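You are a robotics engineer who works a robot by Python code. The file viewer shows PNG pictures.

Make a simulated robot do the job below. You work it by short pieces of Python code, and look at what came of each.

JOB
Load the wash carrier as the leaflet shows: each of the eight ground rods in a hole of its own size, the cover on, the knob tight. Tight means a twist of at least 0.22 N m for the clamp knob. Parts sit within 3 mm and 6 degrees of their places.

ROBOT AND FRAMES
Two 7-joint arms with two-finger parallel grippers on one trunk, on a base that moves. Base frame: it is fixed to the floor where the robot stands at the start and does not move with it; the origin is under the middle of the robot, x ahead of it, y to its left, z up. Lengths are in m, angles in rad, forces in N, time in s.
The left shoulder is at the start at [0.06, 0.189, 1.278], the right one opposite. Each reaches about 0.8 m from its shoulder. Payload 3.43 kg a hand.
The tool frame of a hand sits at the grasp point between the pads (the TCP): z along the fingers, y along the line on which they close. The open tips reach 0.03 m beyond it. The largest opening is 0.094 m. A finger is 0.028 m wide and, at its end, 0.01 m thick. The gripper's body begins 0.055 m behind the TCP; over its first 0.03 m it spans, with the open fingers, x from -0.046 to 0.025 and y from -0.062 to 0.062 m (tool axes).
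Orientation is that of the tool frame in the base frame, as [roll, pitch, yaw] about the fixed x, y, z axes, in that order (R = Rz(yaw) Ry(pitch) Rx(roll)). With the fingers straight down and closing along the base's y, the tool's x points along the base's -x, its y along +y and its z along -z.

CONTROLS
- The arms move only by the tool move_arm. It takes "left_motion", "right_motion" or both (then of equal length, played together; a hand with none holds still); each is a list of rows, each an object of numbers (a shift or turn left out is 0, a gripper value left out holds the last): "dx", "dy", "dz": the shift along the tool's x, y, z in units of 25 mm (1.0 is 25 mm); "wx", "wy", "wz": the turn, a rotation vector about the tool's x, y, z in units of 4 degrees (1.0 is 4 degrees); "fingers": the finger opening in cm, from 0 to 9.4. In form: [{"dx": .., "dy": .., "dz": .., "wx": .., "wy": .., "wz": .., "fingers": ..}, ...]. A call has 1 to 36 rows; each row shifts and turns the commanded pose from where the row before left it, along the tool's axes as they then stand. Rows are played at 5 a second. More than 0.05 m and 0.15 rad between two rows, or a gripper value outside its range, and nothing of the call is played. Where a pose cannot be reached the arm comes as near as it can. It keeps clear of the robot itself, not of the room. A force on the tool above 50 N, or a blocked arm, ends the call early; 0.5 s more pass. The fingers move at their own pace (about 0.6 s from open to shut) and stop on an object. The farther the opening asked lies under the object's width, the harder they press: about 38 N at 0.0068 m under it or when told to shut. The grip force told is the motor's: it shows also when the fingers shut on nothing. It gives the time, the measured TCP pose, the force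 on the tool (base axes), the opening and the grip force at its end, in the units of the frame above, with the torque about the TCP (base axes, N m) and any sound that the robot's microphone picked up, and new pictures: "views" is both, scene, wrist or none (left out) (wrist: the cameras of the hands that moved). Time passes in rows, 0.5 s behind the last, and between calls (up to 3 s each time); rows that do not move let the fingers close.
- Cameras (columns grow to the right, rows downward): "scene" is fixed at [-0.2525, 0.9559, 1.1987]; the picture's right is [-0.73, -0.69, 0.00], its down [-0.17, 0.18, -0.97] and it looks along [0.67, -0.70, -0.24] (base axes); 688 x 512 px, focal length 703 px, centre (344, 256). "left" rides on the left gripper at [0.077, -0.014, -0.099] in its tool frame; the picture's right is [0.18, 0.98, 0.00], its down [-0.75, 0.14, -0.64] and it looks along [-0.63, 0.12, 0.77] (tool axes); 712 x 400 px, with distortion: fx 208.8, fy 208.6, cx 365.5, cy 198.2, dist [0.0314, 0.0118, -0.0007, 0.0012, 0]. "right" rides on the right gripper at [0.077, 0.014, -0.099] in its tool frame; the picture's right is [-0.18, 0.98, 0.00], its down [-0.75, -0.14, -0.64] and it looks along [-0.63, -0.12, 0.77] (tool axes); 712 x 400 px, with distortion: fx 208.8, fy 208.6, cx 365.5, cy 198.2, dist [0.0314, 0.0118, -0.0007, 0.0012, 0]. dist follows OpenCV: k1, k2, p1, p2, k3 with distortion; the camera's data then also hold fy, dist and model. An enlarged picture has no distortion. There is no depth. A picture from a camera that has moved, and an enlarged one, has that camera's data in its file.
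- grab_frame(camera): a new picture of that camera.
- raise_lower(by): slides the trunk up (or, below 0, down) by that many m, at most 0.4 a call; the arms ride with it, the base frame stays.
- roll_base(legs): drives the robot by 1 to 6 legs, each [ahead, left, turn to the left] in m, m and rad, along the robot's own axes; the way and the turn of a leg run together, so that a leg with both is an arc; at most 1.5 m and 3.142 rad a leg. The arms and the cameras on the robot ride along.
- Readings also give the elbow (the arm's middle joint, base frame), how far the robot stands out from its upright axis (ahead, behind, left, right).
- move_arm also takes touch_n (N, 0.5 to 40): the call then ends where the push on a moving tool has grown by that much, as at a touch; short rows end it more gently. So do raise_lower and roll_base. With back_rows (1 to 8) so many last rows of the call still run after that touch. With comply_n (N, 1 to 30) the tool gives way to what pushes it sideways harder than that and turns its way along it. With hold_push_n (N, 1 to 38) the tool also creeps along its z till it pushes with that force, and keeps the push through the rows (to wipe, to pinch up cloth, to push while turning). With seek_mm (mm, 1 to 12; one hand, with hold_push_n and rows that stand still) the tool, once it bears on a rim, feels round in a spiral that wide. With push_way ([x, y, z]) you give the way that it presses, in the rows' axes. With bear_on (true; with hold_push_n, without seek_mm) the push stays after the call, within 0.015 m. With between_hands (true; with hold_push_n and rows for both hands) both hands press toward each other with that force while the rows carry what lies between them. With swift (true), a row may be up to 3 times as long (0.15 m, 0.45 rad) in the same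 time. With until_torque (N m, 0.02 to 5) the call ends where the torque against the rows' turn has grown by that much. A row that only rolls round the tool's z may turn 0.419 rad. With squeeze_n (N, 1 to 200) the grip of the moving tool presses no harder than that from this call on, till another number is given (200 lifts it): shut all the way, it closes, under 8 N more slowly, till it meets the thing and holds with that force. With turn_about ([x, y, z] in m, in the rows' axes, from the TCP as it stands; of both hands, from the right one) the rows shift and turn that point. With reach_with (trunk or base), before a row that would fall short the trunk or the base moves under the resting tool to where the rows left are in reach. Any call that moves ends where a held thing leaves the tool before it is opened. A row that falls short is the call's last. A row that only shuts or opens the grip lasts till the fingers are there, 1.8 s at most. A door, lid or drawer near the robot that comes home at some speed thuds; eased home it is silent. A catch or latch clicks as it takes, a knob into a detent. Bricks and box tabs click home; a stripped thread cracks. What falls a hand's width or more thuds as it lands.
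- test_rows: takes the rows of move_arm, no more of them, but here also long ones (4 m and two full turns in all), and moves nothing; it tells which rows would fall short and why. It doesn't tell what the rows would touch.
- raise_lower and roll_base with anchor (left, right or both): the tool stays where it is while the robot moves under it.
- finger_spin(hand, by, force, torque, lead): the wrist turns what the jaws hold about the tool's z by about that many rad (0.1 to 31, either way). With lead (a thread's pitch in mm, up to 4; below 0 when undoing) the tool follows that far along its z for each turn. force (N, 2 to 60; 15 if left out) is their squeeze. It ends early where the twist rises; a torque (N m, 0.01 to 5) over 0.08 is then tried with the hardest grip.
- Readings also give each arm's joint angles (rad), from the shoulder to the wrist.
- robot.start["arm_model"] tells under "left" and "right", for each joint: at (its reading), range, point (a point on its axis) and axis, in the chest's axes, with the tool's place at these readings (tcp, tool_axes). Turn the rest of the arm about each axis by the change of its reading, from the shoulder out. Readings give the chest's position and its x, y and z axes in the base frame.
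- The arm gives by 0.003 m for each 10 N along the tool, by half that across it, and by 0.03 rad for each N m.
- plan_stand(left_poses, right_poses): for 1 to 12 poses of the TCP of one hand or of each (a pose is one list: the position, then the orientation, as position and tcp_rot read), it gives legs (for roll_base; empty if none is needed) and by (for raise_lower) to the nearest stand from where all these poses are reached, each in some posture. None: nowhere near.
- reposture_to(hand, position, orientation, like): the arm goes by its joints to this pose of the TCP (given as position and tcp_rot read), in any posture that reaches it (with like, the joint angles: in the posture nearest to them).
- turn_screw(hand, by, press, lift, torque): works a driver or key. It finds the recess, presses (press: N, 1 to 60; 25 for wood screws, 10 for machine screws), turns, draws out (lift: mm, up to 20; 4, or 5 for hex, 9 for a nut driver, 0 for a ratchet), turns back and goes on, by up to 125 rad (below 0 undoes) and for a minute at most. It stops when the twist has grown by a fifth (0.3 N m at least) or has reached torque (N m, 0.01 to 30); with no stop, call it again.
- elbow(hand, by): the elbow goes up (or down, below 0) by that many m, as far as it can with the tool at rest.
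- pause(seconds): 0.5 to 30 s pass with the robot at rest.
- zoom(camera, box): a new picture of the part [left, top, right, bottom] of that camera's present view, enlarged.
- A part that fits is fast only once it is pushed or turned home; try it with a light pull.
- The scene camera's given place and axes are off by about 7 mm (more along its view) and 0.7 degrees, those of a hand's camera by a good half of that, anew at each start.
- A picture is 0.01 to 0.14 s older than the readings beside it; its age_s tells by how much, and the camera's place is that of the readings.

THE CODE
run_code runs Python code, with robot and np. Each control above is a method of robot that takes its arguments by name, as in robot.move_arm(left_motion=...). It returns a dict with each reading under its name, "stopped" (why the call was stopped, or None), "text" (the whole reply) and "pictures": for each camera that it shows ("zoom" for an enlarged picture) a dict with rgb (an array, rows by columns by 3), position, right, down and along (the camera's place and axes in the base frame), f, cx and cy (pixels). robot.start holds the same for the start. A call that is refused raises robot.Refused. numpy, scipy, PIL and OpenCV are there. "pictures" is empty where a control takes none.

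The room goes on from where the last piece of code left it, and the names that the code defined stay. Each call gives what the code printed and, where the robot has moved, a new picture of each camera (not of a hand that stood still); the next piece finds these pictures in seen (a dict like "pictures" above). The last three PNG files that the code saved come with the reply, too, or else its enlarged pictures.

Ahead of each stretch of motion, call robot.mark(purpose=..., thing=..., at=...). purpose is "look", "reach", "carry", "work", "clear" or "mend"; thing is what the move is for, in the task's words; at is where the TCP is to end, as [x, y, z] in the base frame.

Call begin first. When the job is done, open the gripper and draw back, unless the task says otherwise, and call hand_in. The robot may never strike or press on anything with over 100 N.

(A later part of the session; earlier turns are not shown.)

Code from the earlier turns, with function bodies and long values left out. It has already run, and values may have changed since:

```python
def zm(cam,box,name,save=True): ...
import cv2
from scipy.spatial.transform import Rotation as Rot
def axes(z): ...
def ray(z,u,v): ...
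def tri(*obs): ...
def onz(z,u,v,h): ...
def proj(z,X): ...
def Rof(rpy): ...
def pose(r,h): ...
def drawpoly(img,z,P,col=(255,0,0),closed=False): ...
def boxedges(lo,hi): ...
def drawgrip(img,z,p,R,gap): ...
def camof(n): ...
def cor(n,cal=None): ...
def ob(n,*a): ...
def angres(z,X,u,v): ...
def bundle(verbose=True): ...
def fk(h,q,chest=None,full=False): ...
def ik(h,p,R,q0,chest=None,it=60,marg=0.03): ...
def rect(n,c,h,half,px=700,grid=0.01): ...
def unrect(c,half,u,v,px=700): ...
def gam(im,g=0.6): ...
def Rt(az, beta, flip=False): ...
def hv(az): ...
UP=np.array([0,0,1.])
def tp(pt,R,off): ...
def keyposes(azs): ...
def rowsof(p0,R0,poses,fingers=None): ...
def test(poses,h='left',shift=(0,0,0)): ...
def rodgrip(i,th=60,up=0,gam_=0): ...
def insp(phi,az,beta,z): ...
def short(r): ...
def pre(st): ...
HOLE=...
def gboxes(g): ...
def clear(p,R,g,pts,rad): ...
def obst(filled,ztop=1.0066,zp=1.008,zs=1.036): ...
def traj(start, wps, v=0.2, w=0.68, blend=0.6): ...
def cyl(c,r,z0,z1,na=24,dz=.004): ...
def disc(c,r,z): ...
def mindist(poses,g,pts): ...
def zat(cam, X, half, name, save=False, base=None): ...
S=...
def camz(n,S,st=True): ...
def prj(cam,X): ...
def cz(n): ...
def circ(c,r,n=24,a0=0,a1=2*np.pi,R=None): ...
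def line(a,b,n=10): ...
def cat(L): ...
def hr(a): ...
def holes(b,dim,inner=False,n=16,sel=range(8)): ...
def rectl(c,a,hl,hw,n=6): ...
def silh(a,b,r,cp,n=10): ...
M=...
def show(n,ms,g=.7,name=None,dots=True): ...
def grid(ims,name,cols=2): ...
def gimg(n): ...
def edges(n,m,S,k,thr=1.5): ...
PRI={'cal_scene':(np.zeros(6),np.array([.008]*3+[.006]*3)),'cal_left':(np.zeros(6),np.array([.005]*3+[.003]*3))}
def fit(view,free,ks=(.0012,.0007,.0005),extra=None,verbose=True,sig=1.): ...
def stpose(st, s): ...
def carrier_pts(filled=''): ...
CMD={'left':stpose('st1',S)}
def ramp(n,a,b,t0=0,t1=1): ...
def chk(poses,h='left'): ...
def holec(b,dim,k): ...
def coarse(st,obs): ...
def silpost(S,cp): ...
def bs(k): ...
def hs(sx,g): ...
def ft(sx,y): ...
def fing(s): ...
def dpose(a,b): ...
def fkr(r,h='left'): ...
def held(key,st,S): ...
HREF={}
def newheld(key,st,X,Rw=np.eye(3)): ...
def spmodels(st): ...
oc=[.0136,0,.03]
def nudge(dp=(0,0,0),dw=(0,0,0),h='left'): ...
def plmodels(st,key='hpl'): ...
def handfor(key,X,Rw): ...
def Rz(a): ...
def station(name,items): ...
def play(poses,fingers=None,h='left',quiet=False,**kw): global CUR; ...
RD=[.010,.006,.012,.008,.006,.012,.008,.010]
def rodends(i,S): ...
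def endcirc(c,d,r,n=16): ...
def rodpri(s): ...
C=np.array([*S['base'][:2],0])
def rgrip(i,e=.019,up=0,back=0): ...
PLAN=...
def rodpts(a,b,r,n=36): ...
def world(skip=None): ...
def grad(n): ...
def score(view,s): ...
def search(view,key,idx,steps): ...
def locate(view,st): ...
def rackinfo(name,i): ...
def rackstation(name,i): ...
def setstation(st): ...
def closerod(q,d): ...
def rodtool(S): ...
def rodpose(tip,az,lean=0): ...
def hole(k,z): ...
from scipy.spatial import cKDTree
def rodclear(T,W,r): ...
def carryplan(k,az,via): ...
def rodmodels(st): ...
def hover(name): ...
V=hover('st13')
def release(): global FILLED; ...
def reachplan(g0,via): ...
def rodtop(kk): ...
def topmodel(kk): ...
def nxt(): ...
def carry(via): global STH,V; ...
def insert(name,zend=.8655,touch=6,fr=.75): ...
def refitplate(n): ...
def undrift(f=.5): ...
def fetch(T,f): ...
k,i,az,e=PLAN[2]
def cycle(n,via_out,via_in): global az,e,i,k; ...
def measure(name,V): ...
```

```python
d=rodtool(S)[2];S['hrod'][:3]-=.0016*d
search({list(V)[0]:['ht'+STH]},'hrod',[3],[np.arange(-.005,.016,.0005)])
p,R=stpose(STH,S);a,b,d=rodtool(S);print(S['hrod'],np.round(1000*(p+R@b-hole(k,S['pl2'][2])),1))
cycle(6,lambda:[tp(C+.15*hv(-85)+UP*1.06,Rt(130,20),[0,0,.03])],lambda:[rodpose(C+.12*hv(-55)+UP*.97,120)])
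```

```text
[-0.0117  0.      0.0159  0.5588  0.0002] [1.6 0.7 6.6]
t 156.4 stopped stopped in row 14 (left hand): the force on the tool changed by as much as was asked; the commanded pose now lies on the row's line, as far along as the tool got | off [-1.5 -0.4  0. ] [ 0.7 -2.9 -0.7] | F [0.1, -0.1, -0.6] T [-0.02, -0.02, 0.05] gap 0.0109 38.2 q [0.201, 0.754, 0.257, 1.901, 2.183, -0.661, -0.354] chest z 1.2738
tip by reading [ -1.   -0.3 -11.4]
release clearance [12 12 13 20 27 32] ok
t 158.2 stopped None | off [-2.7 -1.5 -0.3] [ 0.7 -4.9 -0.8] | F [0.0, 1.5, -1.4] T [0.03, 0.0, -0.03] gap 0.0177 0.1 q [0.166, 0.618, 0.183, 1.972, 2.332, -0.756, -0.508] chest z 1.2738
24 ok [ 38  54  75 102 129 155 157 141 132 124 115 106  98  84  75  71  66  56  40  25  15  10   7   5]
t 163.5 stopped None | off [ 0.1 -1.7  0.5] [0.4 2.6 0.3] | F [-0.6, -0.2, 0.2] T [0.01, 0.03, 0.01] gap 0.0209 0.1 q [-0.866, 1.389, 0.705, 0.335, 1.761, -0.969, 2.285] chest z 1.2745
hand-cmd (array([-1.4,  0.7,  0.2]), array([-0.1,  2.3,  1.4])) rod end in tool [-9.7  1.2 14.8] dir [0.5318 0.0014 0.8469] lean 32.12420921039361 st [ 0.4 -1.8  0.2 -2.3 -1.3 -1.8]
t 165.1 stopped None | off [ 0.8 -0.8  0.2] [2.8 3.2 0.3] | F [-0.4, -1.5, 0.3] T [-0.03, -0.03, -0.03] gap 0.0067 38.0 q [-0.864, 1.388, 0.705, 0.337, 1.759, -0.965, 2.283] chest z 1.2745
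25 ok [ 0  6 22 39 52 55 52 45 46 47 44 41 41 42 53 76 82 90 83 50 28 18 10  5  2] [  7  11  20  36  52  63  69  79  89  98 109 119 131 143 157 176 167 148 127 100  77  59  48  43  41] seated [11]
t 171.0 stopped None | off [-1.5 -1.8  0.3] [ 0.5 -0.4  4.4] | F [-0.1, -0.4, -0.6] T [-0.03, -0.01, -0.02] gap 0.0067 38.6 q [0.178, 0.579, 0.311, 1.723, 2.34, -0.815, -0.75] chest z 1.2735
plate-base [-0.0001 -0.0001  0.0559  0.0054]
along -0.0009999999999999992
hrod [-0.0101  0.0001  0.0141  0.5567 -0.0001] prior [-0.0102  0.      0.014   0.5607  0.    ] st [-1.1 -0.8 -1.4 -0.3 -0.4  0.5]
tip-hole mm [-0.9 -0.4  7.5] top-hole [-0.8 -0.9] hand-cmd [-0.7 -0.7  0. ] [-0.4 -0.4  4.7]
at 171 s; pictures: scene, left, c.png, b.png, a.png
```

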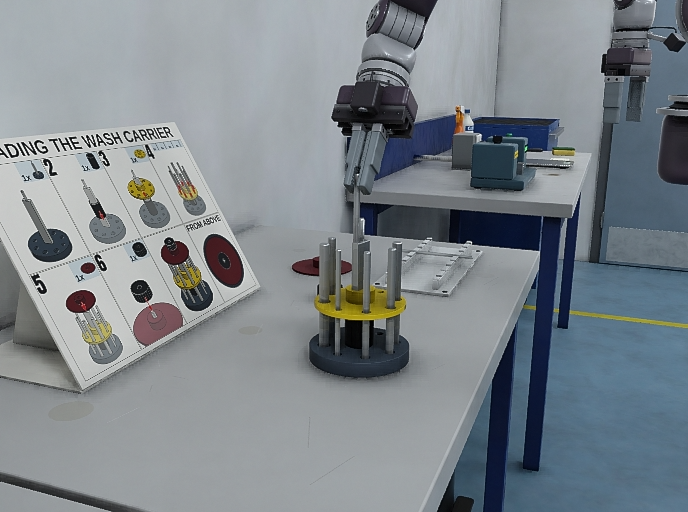

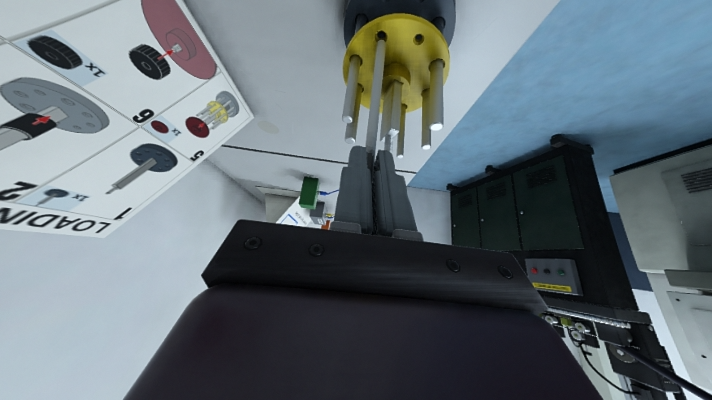

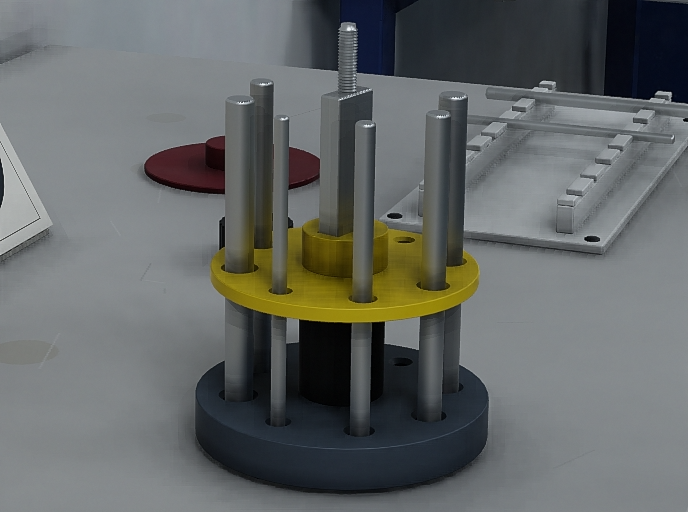

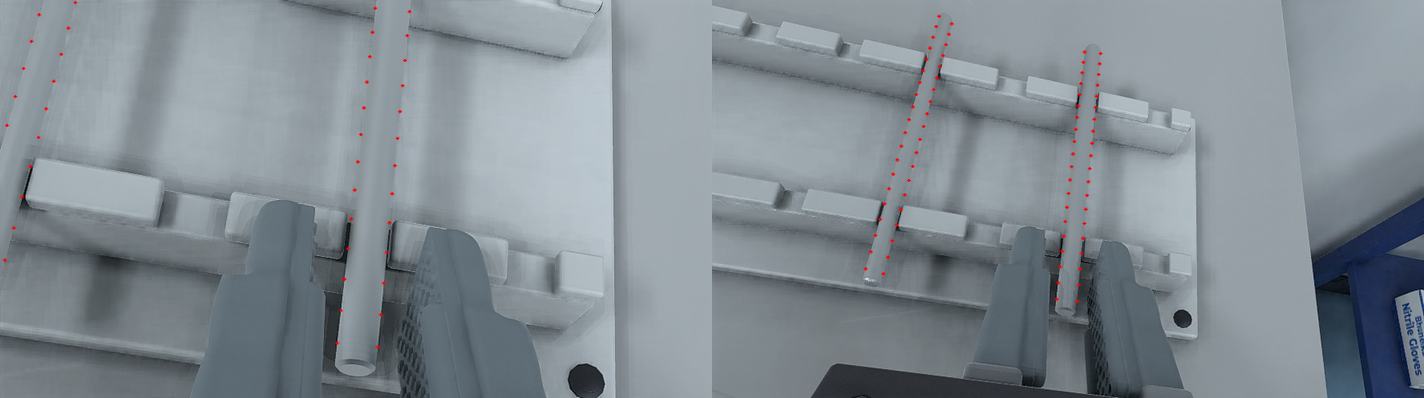

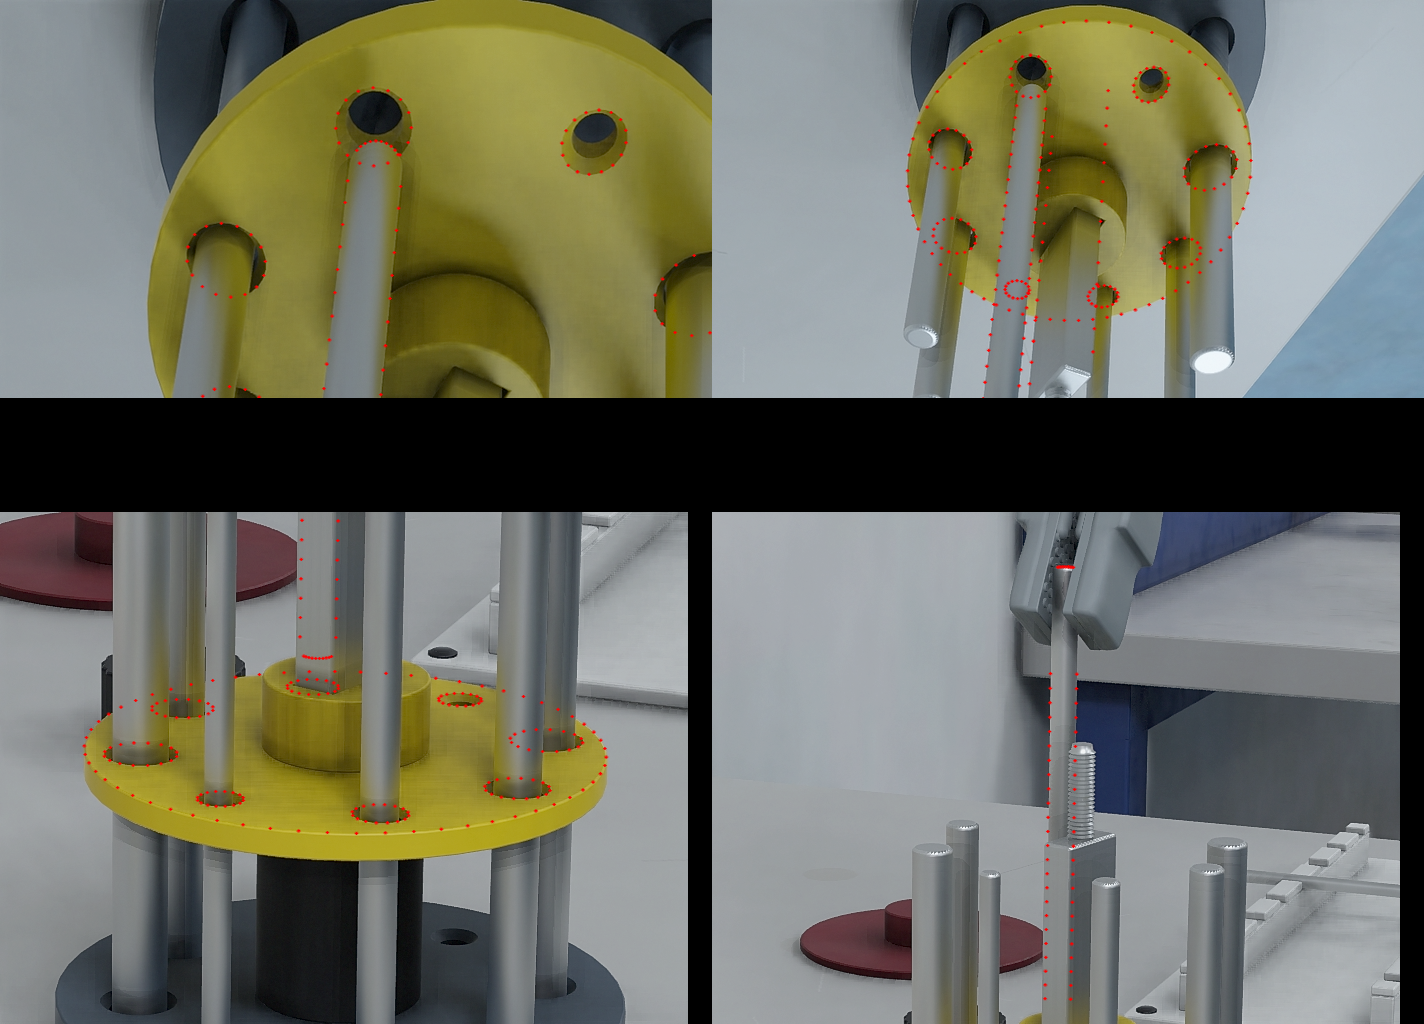

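```python
PLAN[7]=('h',4,95,.019)
cycle(7,lambda:[tp(C+.17*hv(-62)+UP*1.05,Rt(125,18),[0,0,.03])],lambda:[rodpose(C+.12*hv(-78)+UP*.97,105)])
```

```text
t 174.9 stopped None | off [ 0.6 -0.7  0.8] [ 3.6  2.6 -3.4] | F [-0.7, 1.3, 3.5] T [0.24, 0.1, 0.0] gap 0.0067 38.0 q [0.18, 0.749, 0.389, 1.625, 2.215, -0.716, -0.588] chest z 1.2736
tip by reading [  0.3  -0.2 -13.2]
release clearance [11 11 11 26 33 38] ok
t 177.2 stopped None | off [-0.4 -0.7  1.5] [ 3.   1.5 -6. ] | F [-0.2, 0.2, -0.1] T [-0.01, -0.03, 0.01] gap 0.0136 0.1 q [0.152, 0.62, 0.325, 1.702, 2.327, -0.799, -0.709] chest z 1.2735
24 ok [ 42  52  73 102 128 149 149 135 124 112 104  96  89  83  77  72  66  55  40  25  15   9   6   5]
t 182.9 stopped None | off [ 0.3 -1.   0.4] [-0.2  1.3  1.5] | F [-1.0, -0.1, 0.0] T [0.01, -0.04, -0.01] gap 0.0188 0.0 q [-0.812, 1.058, 1.185, 0.356, 1.597, -0.918, 2.489] chest z 1.2723
hand-cmd (array([-0.8,  1.1,  0.8]), array([1. , 2.3, 2.1])) rod end in tool [-10.5   1.3  14.6] dir [0.5314 0.0021 0.8471] lean 32.10174484783391 st [ 0.5  0.7  0.  -1.7 -0.5  0.5]
t 183.4 stopped None | off [-0.9 -2.4  0.3] [1.5 6.  0. ] | F [0.5, 0.1, 1.1] T [-0.01, 0.0, -0.01] gap 0.0049 38.4 q [-0.813, 1.065, 1.176, 0.356, 1.604, -0.92, 2.48] chest z 1.2723
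26 ok [ 1  6 22 39 52 56 55 52 49 46 44 43 44 47 58 74 78 84 92 81 52 30 19 12  6  4] [  6  10  19  36  52  62  70  78  87  96 105 115 127 138 151 167 154 139 127 115 102  80  61  51  46  44] seated [10]
t 189.7 stopped None | off [ 1.2  0.9 -0.4] [-0.9 -4.8 -2.4] | F [-0.8, -0.1, 0.8] T [-0.04, -0.01, 0.03] gap 0.0049 37.7 q [0.147, 0.468, 0.314, 2.002, 2.03, -0.632, -0.623] chest z 1.2741
plate-base [ 0.0002 -0.0001  0.0559 -0.0055]
along -0.0007999999999999991
hrod [-0.0113  0.0001  0.0139  0.5599 -0.0005] prior [-0.011   0.      0.0139  0.5603  0.    ] st [ 1.1 -0.  -0.1 -0.2 -0.3  0.8]
tip-hole mm [2.1 1.5 6.4] top-hole [1.4 1.5] hand-cmd [ 1.3  1.2 -1.2] [-0.2 -4.2 -2. ]
at 190 s; pictures: scene, left, c.png, b.png, a.png
```

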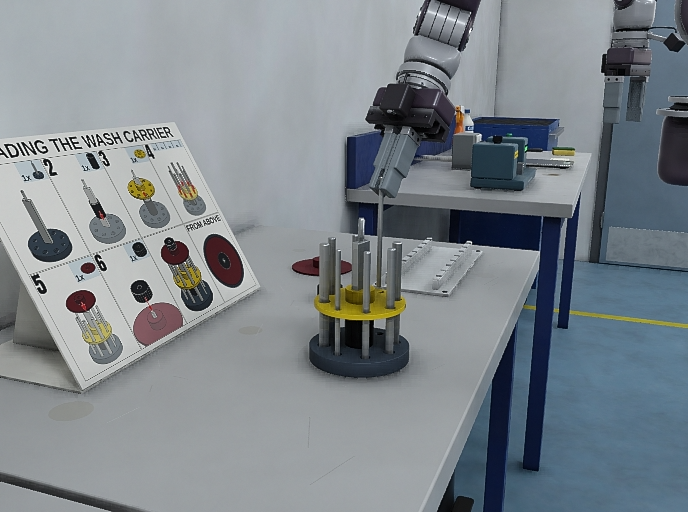

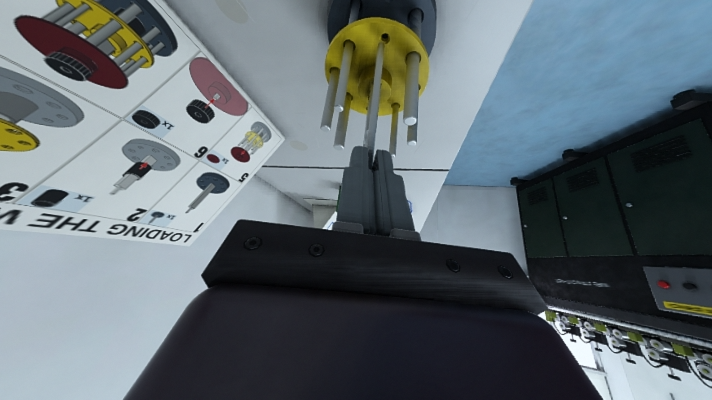

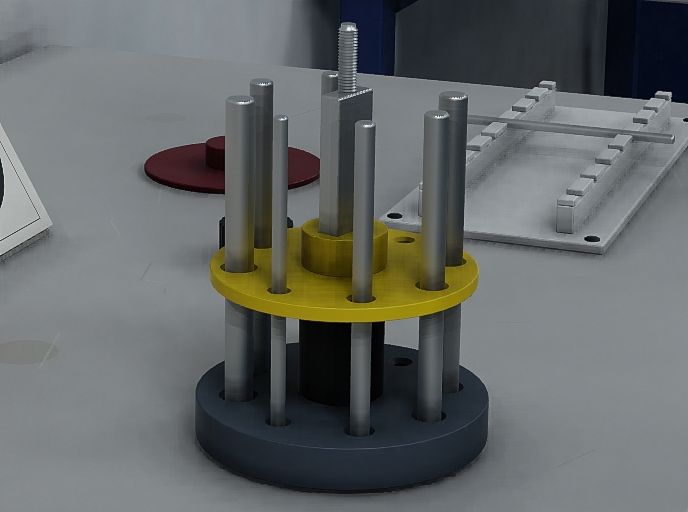

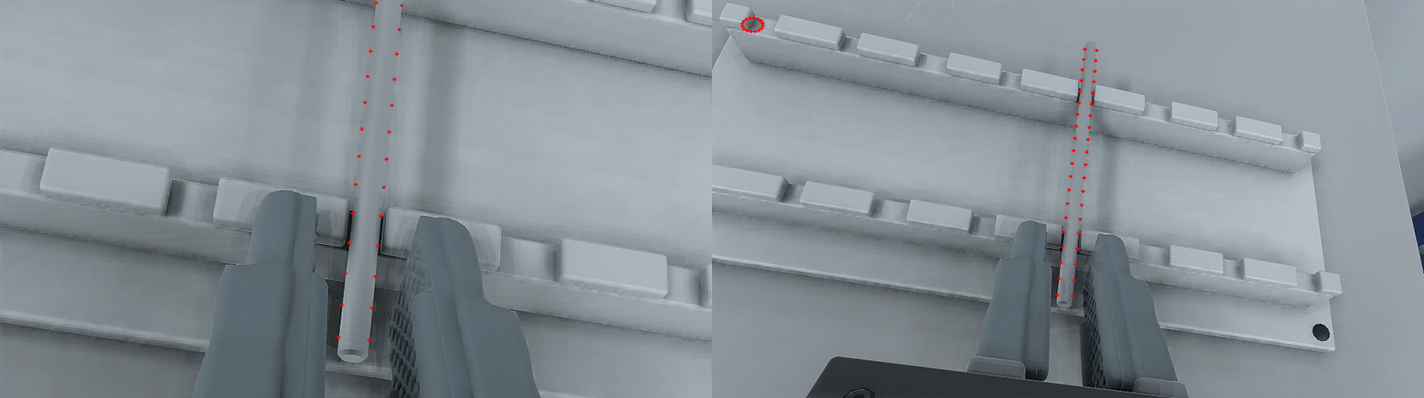

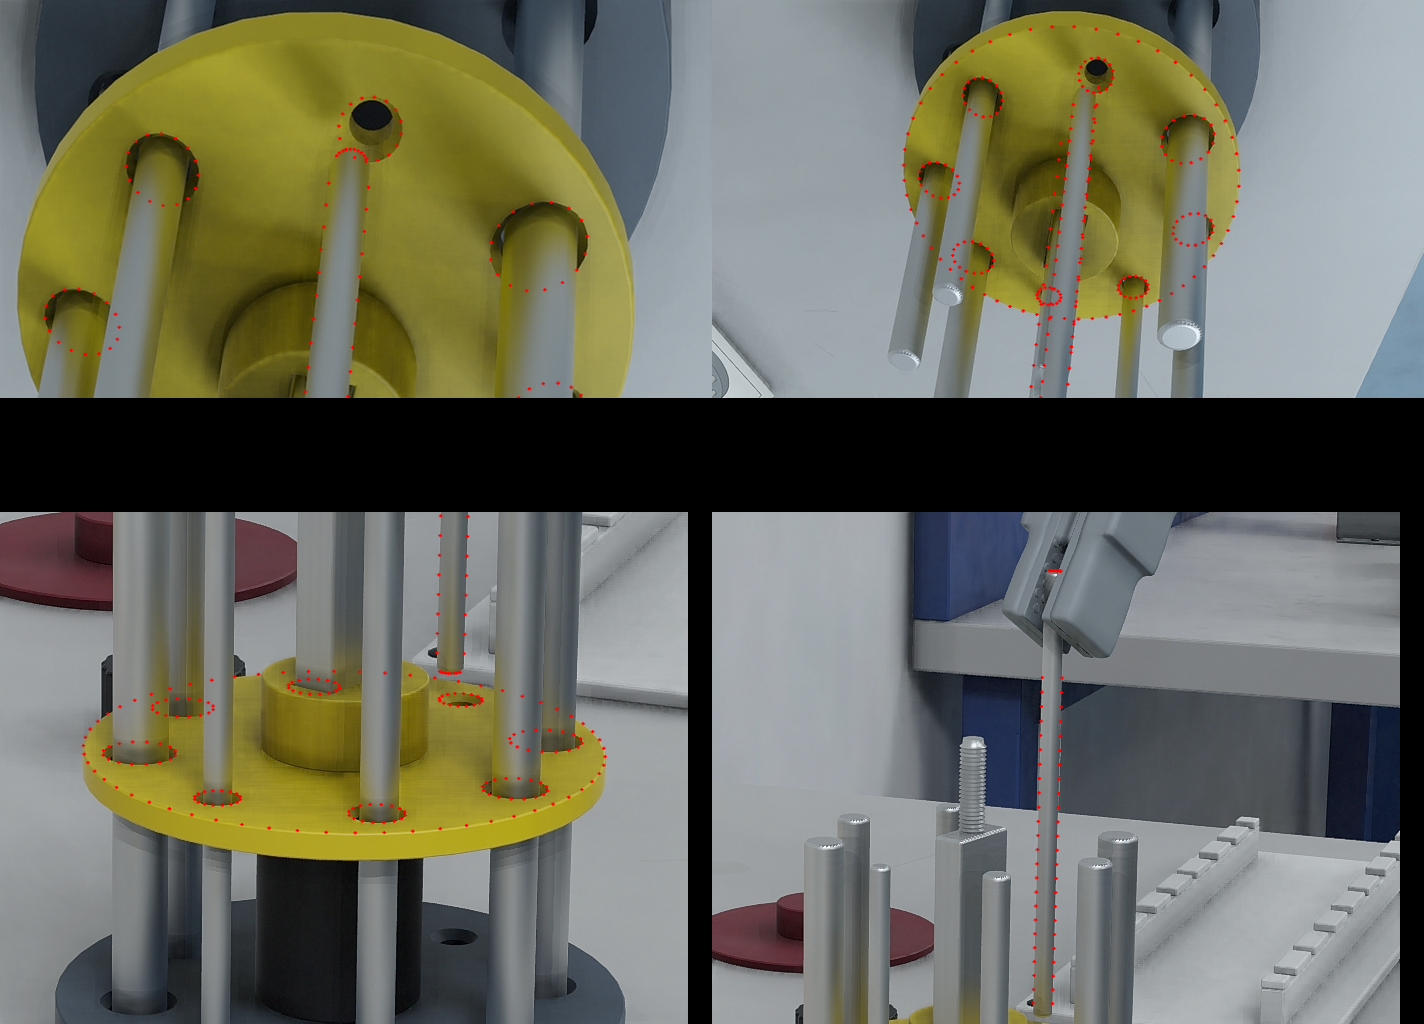

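```python
cycle(8,None,None)
zat('scene',C+UP*1.0,58,'s_tops')
M['tops']=lambda S,cp:cat([circ(hole(kk,S['rt'][0]),HOLE[kk][1]/2-.0008,14) for kk in HOLE]);S['rt'][0]=1.0072
kn,_=tri((cz('s_cover'),344,346),(cz('l11_knob'),344,46),(cz('l1_knob'),347,219));cv_,_2=tri((cz('s_cover'),293,161),(cz('l11_cover'),365,13));print(kn,_,cv_,_2)
S['cov']=np.r_[cv_[:2],.8635];S['cdim']=np.array([.0555,.0175,cv_[2]-.8635,.005]);S['knob']=kn;S['kdim']=np.array([.0175,.0048])
M['crim']=lambda S,cp:circ(S['cov'],S['cdim'][0],60)
M['chub']=lambda S,cp:cat([circ(S['cov']+UP*S['cdim'][2],S['cdim'][1],30),circ(S['cov']+UP*S['cdim'][2],S['cdim'][3],16)])
M['ktop']=lambda S,cp:cat([circ(S['knob'],S['kdim'][0],40),circ(S['knob'],S['kdim'][1],16)])
VC={'s_cover':['crim','chub','ktop'],'l11_cover':['crim','chub'],'l11_knob':['ktop'],'l1_knob':['ktop']}
fit(VC,['cov','cdim','knob','kdim'],ks=(.0015,.0008,.0005))
grid([show(n,VC[n]) for n in VC],'a');show('s_tops',['tops','post'],name='b')
```

```text
t 194.3 stopped stopped in row 14 (left hand): the force on the tool changed by as much as was asked; the commanded pose now lies on the row's line, as far along as the tool got | off [-0.9  0.   0. ] [ 1.3 -1.7 -4.3] | F [0.8, 1.1, -1.3] T [0.14, -0.08, -0.03] gap 0.0049 38.2 q [0.14, 0.62, 0.463, 1.873, 1.803, -0.578, -0.342] chest z 1.274
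tip by reading [ -0.6   0.2 -12.4]
release clearance [10 10 10 23 39 45] ok
t 196.2 stopped None | off [-1.2 -2.6 -0.4] [ 4.3 -2.3 -4.9] | F [-0.8, -0.2, 0.7] T [0.0, 0.01, 0.0] gap 0.0115 0.0 q [0.098, 0.494, 0.342, 1.993, 2.009, -0.63, -0.543] chest z 1.2741
[0.4919 0.2129 0.8817] [0.0001, 0.0004, 0.0003] [0.6301 0.0937 0.8778] [0.0, 0.0]
cov [0.6303 0.0935 0.8633] +- [0.14 0.09 0.1 ]
cdim [0.0558 0.018  0.0139 0.0042] +- [0.09 0.13 0.11 0.15]
knob [0.4921 0.2129 0.8817] +- [0.11 0.09 0.07]
kdim [0.0191 0.0051] +- [0.08 0.1 ]
s_cover/crim:49,0.4 s_cover/chub:46,0.5 s_cover/ktop:53,0.4 l11_cover/crim:40,0.2 l11_cover/chub:30,0.3 l11_knob/ktop:42,0.6 l1_knob/ktop:54,0.5
at 196 s; pictures: scene, left, c.png, a.png, b.png
```

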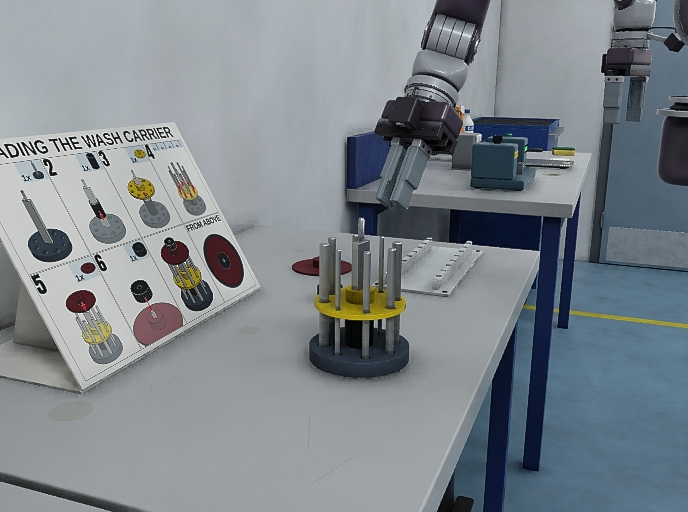

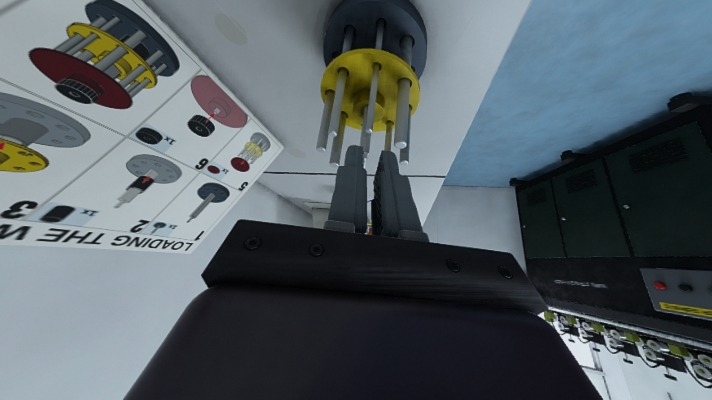

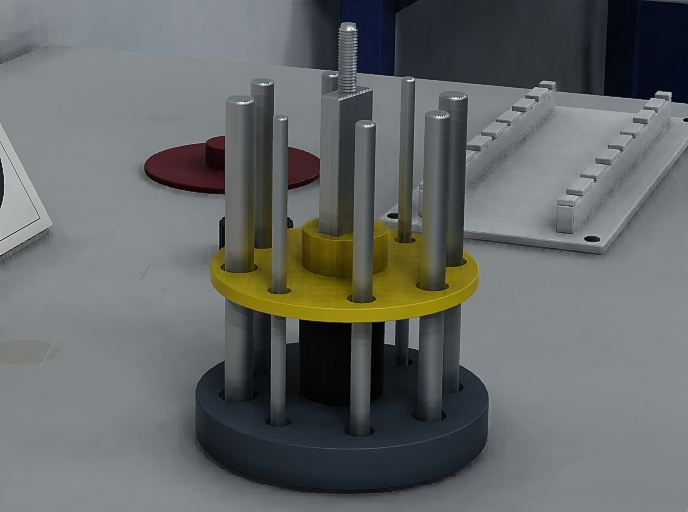

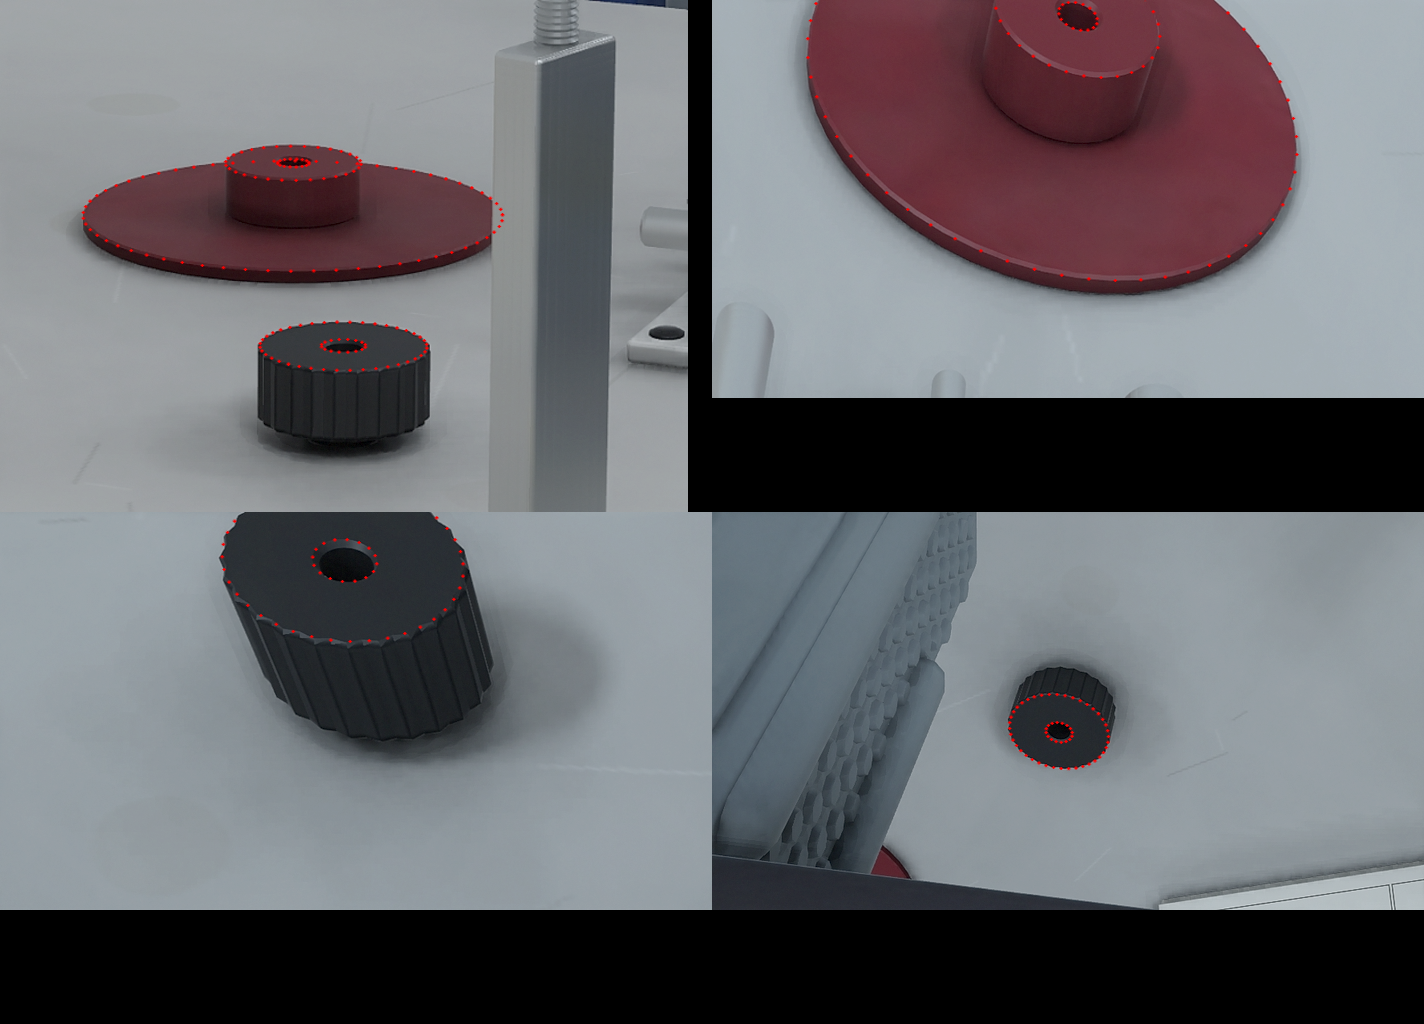

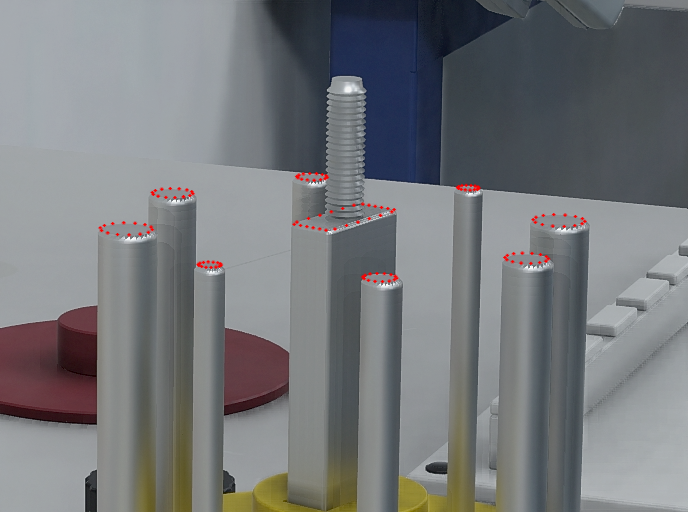

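```python
CV=np.array([*S['cov'][:2],0]);KN=np.array([*S['knob'][:2],0]);SH=np.array([-.019,.139,0])
def aaz(X): return np.degrees(np.arctan2(*(np.array(X)-SH)[[1,0]]))
def inpl(X,beta,off=oc): return tp(X,Rt(aaz(X),beta),off)
BC=38;AZV=aaz(CV);print(AZV)
pre_cv=tp(CV+UP*(.8665+.035)-.025*hv(AZV),Rt(AZV,BC),oc);g_cv=tp(CV+UP*.8665+.001*hv(AZV),Rt(AZV,BC),oc)
T=traj(CMD['left'],[tp([.40,.25,1.03],Rt(35,45),oc),inpl([.49,.17,.985],46),pre_cv],v=.2)
f=ramp(len(T),1.15,5.6,.1,.7);W=world()
print(len(T),chk(T),mindist(T,np.array(f)/100,W),mindist([g_cv],.05,W))
rest=[g_cv,inpl(CV+UP*.92-.02*hv(AZV),BC),inpl([.5,.2,1.04],BC),inpl([.4,.29,1.06],BC),inpl(C+UP*1.06,BC),inpl(C+UP*1.016,BC),inpl(C+UP*1.07-.02*hv(34),BC),inpl([.42,.27,1.05],18),inpl(KN+UP*.93,0,[0,0,.03]),inpl(KN+UP*.866,0,[0,0,.03]),inpl(KN+UP*1.05,0,[0,0,.03]),inpl(C+UP*1.07,0,[0,0,.03]),inpl(C+UP*1.035,0,[0,0,.03])]
print(robot.test_rows(left_motion=rowsof(*CMD['left'],T[::2]+[T[-1]]+rest))['text'])
```

```text
-4.0076662938212575
19 ok [ 39  40  40  41  46  51  56  62  73  87  93 103 105  89  79  69  48  35  30] [2]
left hand would fall short: row 19, 20, 21, 22, 23, 24 (row 19: the arm can't take that pose from this posture; short by 0.042 m and 0.122 rad; another posture of the arm reaches the last pose; with reach_with the robot looks for a place from which the rows are in reach)
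at 196 s; pictures: scene
```

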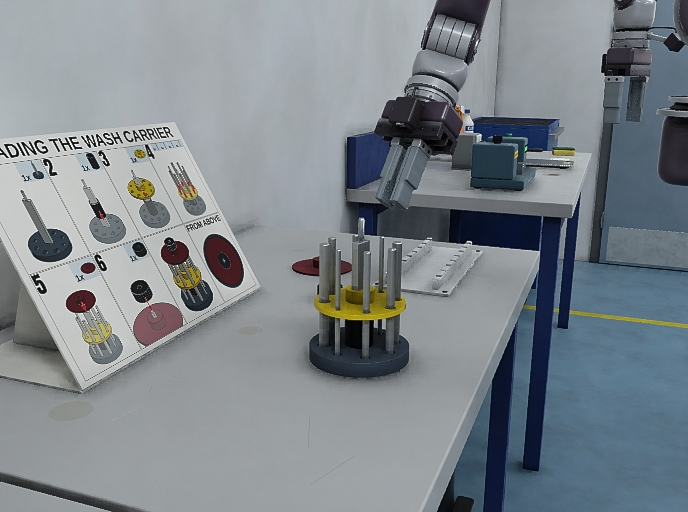

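```python
def planar(T,k0=0,k1=None):
    # turn each pose about the vertical so that the tool lies in the arm's plane (from row k0 on, eased in)
    out=[]
    for j,(p,R) in enumerate(T):
        y=R[:,1];a=np.degrees(np.arctan2(y[1],y[0]))-90;d=(aaz(p)-a+180)%360-180
        wgt=np.clip((j-k0+3)/3,0,1) if k0 else 1
        out.append((p,Rz(np.radians(d*wgt))@R))
    return out
T=planar(traj(CMD['left'],[tp([.40,.25,1.03],Rt(30,45),oc),inpl([.49,.17,.985],46),pre_cv],v=.2),11)
print(np.round([Rot.from_matrix(a[1].T@b[1]).magnitude() for a,b in zip([CMD['left']]+T,T)],2))
f=ramp(len(T),1.15,5.6,.1,.7)
print(len(T),chk(T),mindist(T,np.array(f)/100,W))
Tc=planar(traj(g_cv,[inpl(CV+UP*.92-.02*hv(AZV),BC),inpl([.47,.22,1.05],BC),inpl([.38,.30,1.066],BC),inpl(C+UP*1.06,BC),inpl(C+UP*1.016,BC)],v=.3))
Tk=planar(traj(Tc[-1],[inpl(C+UP*1.075,BC-8),inpl(C+UP*1.075+.06*hv(34),5),inpl(KN+UP*.98,0,[0,0,.03]),inpl(KN+UP*.866,0,[0,0,.03])],v=.4,w=1))
al=T[::2]+[T[-1],g_cv]+Tc[1::2]+[Tc[-1]]+Tk+[inpl(KN+UP*1.05,0,[0,0,.03]),inpl(C+UP*1.07,0,[0,0,.03]),inpl(C+UP*1.035,0,[0,0,.03])]
print(len(al),robot.test_rows(left_motion=rowsof(*CMD['left'],al))['text'])
```

```text
[0.03 0.07 0.11 0.14 0.14 0.14 0.14 0.14 0.14 0.23 0.17 0.12 0.05 0.05 0.05 0.05 0.04 0.02 0.01]
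19 ok [ 39  40  39  40  44  49  53  57  65  78  83  94 107  90  79  69  48  35  30]
33 every row is in reach
at 196 s; pictures: scene
```

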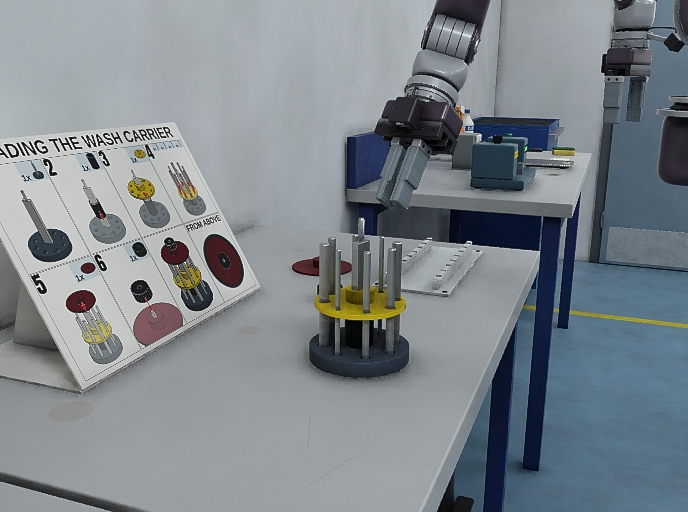

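```python
def maxrow(T,h='left'):
    s=[CMD[h]]+list(T);return max(Rot.from_matrix(a[1].T@b[1]).magnitude() for a,b in zip(s,s[1:])),max(np.linalg.norm(a[0]-b[0]) for a,b in zip(s,s[1:]))
T=planar(traj(CMD['left'],[tp([.39,.25,1.03],Rt(26,45),oc),inpl([.47,.18,.995],46),pre_cv],v=.2),13)
f=ramp(len(T),1.15,5.6,.1,.7);mr=maxrow(T);ok=chk(T);print(len(T),mr,ok,mindist(T,np.array(f)/100,W))
if mr[0]<.15 and ok=='ok':
    robot.mark(purpose='reach',thing='cover',at=list(g_cv[0]))
    play(T,f);st=nxt();n=station(st,{'cov':(CV+UP*.868,105)})
    locate({n[0]:['crim','chub']},st);print(dpose(stpose(st,S),CMD['left']),S[st])
    show(n[0],['crim','chub'],name='a')
```

```text
20 (0.1711498195223231, np.float64(0.03857009635424958)) ok [ 39  40  39  39  41  44  49  52  55  63  76  84  97 104  87  77  67  48  35  30]
at 196 s; pictures: scene
```

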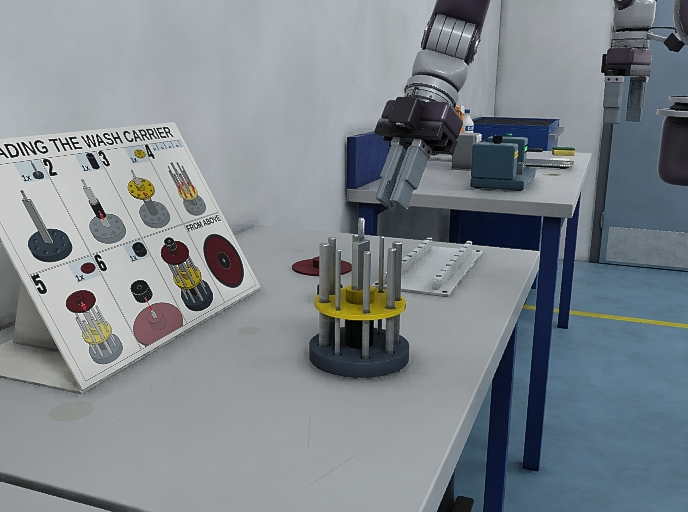

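```python
T=planar(traj(CMD['left'],[tp([.39,.25,1.03],Rt(26,45),oc),inpl([.47,.18,.995],46),pre_cv],v=.2),15)
f=ramp(len(T),1.15,5.6,.1,.7);mr=maxrow(T);ok=chk(T+[g_cv]);print(len(T),mr,ok,mindist(T,np.array(f)/100,W))
if mr[0]<.15 and ok=='ok':
    robot.mark(purpose='reach',thing='cover',at=list(g_cv[0]))
    play(T,f);st=nxt();n=station(st,{'cov':(CV+UP*.868,105)})
    locate({n[0]:['crim','chub']},st);print(dpose(stpose(st,S),CMD['left']),S[st])
    show(n[0],['crim','chub'],name='a')
```

```text
20 (0.1311383276044494, np.float64(0.03857009635424958)) ok [ 39  40  39  39  41  44  49  52  55  63  76  84  98 104  87  77  67  48  35  30]
t 200.6 stopped None | off [-0.8 -1.1  0.5] [-2.9 -1.6  3.1] | F [-0.4, 0.0, -0.2] T [0.03, -0.06, -0.01] gap 0.0557 0.0 q [-0.073, 1.162, 0.442, 0.915, -0.003, -0.045, 0.009] chest z 1.2725
(array([-2. ,  1.4,  1. ]), array([-2.9, -1.4,  2.6])) [-0.      0.0019  0.0005  0.0022  0.0011 -0.0013]
at 201 s; pictures: scene, left, a.png
```

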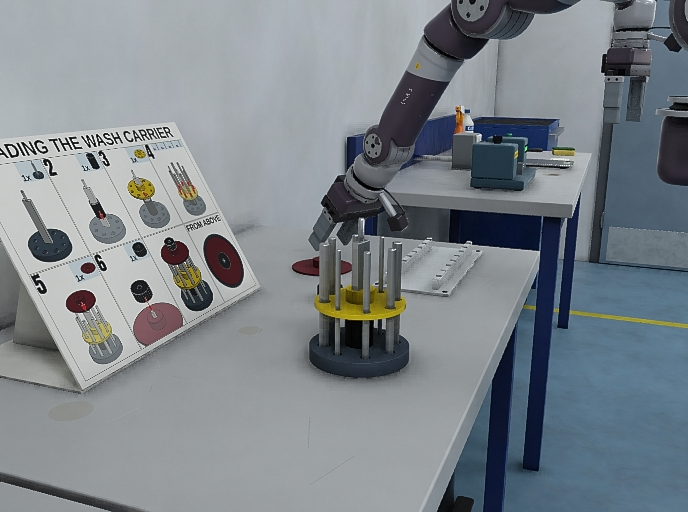

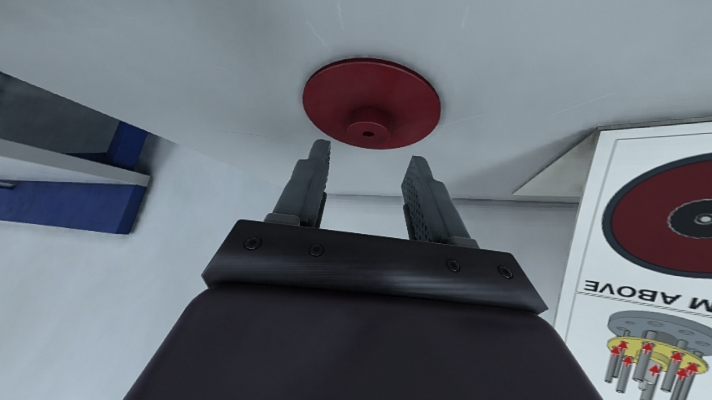

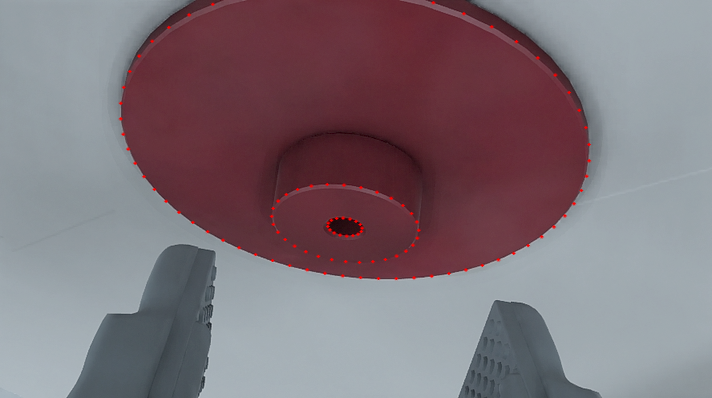

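```python
nudge((-1.3,1.,.6),(0,-1,0))
g_cv=inpl(CV+UP*.8665+.001*hv(AZV),BC)
T=planar(traj(CMD['left'],[g_cv],v=.06));print(chk(T))
play(T,ramp(len(T),5.6,4.8))
play([T[-1]],[0],squeeze_n=25)
st=nxt();n=station(st,{'cov':(CV+UP*.868,125)});n2='s'+st[2:]+'_cov';zat('scene',CV+UP*.87,58,n2)
def cvmodels(st,key='hcv'):
    def tr(X,S): c,R=held(key,st,S);return X[0]@R.T+c,X[1]@R.T
    M['crim'+st]=lambda S,cp:tr(circ(np.zeros(3),S['cdim'][0],60),S)
    M['chub'+st]=lambda S,cp:tr(cat([circ(UP*S['cdim'][2],S['cdim'][1],30),circ(UP*S['cdim'][2],S['cdim'][3],16)]),S)
newheld('hcv',st,S['cov']);S['hcv'][1]=0;cvmodels(st);VV={n[0]:['crim'+st,'chub'+st]}
a_=np.arange(-.003,.0031,.0005);search(VV,'hcv',[0,2],[a_,a_]);fit(VV,['hcv'],ks=(.0008,.0005))
VV[n2]=['crim'+st];a_=np.arange(-.002,.0021,.0005);search({n2:VV[n2]},st,[3,4,5],[a_,a_,a_]);fit(VV,[st,'hcv'],ks=(.0005,))
c,Rh=held('hcv',st,S);print(c,Rh[:,2],dpose(stpose(st,S),CMD['left']));grid([show(x,VV[x]) for x in VV],'b')
```

```text
ok
t 202.6 stopped None | off [ 2.5 -2.7  0.3] [-0.2  3.2 -0. ] | F [0.0, 0.2, 0.6] T [0.02, -0.01, 0.01] gap 0.0475 0.0 q [-0.075, 1.539, 0.023, 0.876, -0.051, 0.042, 0.054] chest z 1.2728
t 203.5 stopped None | off [ 2.2 -2.3  1.4] [-1.6 -4.7  3.4] | F [-0.7, -0.4, 0.2] T [-0.01, 0.02, -0.03] gap 0.0351 22.3 q [-0.075, 1.536, 0.023, 0.881, -0.031, 0.031, 0.038] chest z 1.2728
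hcv [ 0.0174  0.0001  0.0322  0.0011 -0.0059 -0.    ] +- [ 0.13  0.09  0.23  2.55  2.98 14.14]
l31_cov/crimst31:49,0.3 l31_cov/chubst31:45,0.5
st31 [-0.0005  0.0012  0.0004 -0.0003  0.0005 -0.0004] +- [0.96 0.99 0.97 0.58 0.25 0.6 ]
hcv [ 0.0175  0.0001  0.0321 -0.0007 -0.0035  0.    ] +- [ 0.11  0.09  0.22  2.09  2.3  14.14]
l31_cov/crimst31:49,0.4 l31_cov/chubst31:45,0.4 s31_cov/crimst31:39,0.3
[0.6319 0.0911 0.863 ] [-0.0032  0.0009  1.    ] (array([ 2.2, -2.4,  0.5]), array([-2.7, -3.9,  2.2]))
at 203 s; pictures: scene, left, b.png
```

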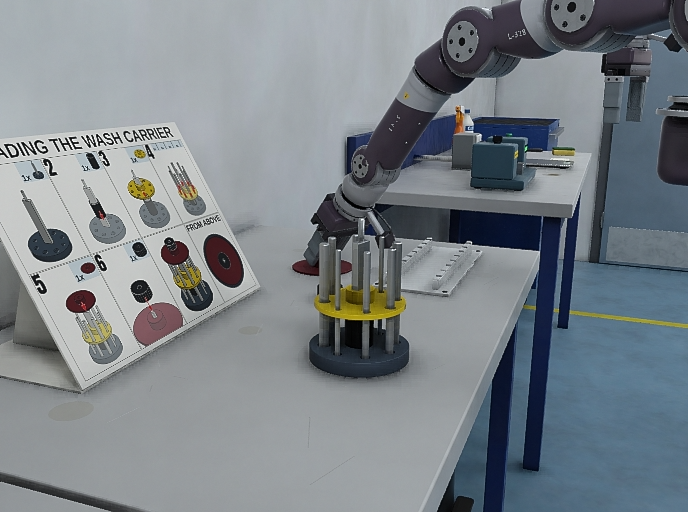

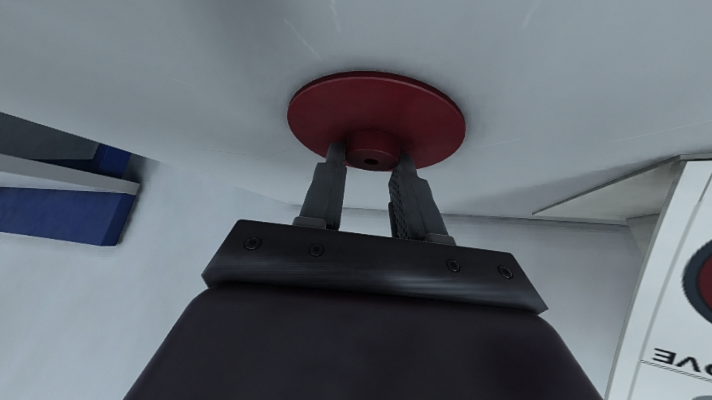

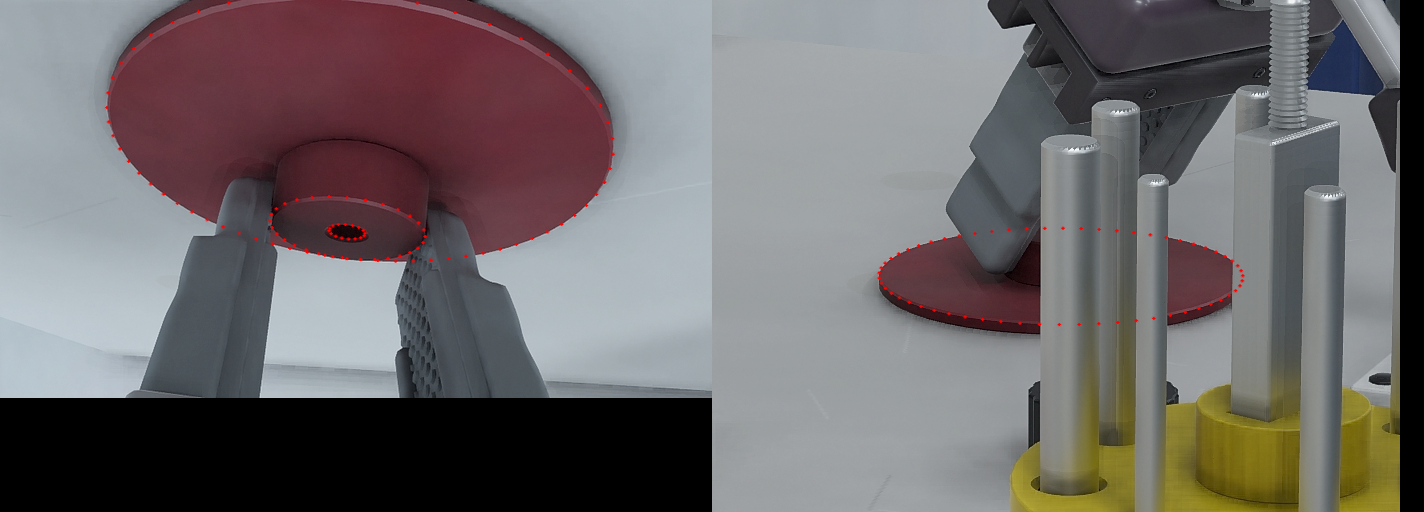

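```python
nudge((1.5,-1.6,0),(-1,0,1))
def discpose(key,X):
    v=S[key];Rh=HREF[key]@cv2.Rodrigues(v[3:6])[0];n=Rh[:,2];beta=np.degrees(np.arctan2(-n[0],-n[2]));R=Rt(aaz(X),beta)
    R=Rot.from_rotvec(np.cross(R@n,UP)*LAT).as_matrix()@R;return np.array(X)-R@v[:3],R
LAT=0
dp_=lambda X:discpose('hcv',X)
T=planar(traj(CMD['left'],[dp_(CV+UP*.885-.003*hv(0))+(.07,),dp_([.56,.125,.975]),dp_([.43,.245,1.055]),dp_(C+UP*1.066),dp_(C+UP*1.0455)+(.04,)],v=.18))
T[-1]=dp_(C+UP*1.0455)
v=S['hcv'][:3];W=world();W2=W[np.linalg.norm(W[:,:2]-CV[:2],axis=1)>.057];W2=W2[W2[:,2]>.861];kd=cKDTree(W2);D=disc([0,0],.056,-.004)
cl=np.round([1000*kd.query(D+p+R@v)[0].min() for p,R in T]).astype(int);ok=chk(T+[dp_(C+UP*1.01)])
print(len(T),ok,maxrow(T),cl,mindist(T,.036,W2))
if ok=='ok' and cl[:-4].min()>=15:
    robot.mark(purpose='carry',thing='cover',at=list(dp_(C+UP*1.013)[0]))
    play(T);STH=nxt();n=station(STH,{'cov':(C+UP*1.03,125),'car':(C+UP*.95,110)});n2='s'+STH[2:]+'_cov';zat('scene',C+UP*1.035,62,n2);cvmodels(STH)
    M['rods']=lambda S,cp:cat([silh(hole(kk,.94),hole(kk,1.004),HOLE[kk][1]/2,cp,8) for kk in HOLE])
    V={n[0]:['crim'+STH,'chub'+STH],n[1]:['qrim','qholes','rods','tops'],n2:['crim'+STH,'chub'+STH,'stud']}
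    grid([show(x,V[x]) for x in V],'a')
```

```text
21 ok (0.07637932806577961, np.float64(0.0351360325142825)) [  3   5  20  44  70  80  94 109 124 134 105  78  56  46  22  22  21  16  10   7   5] [ 17  25  39  61  89 115 116 121 133 131 119 110  86  65  49  32  29  27  23  20  19]
at 203 s; pictures: scene
```

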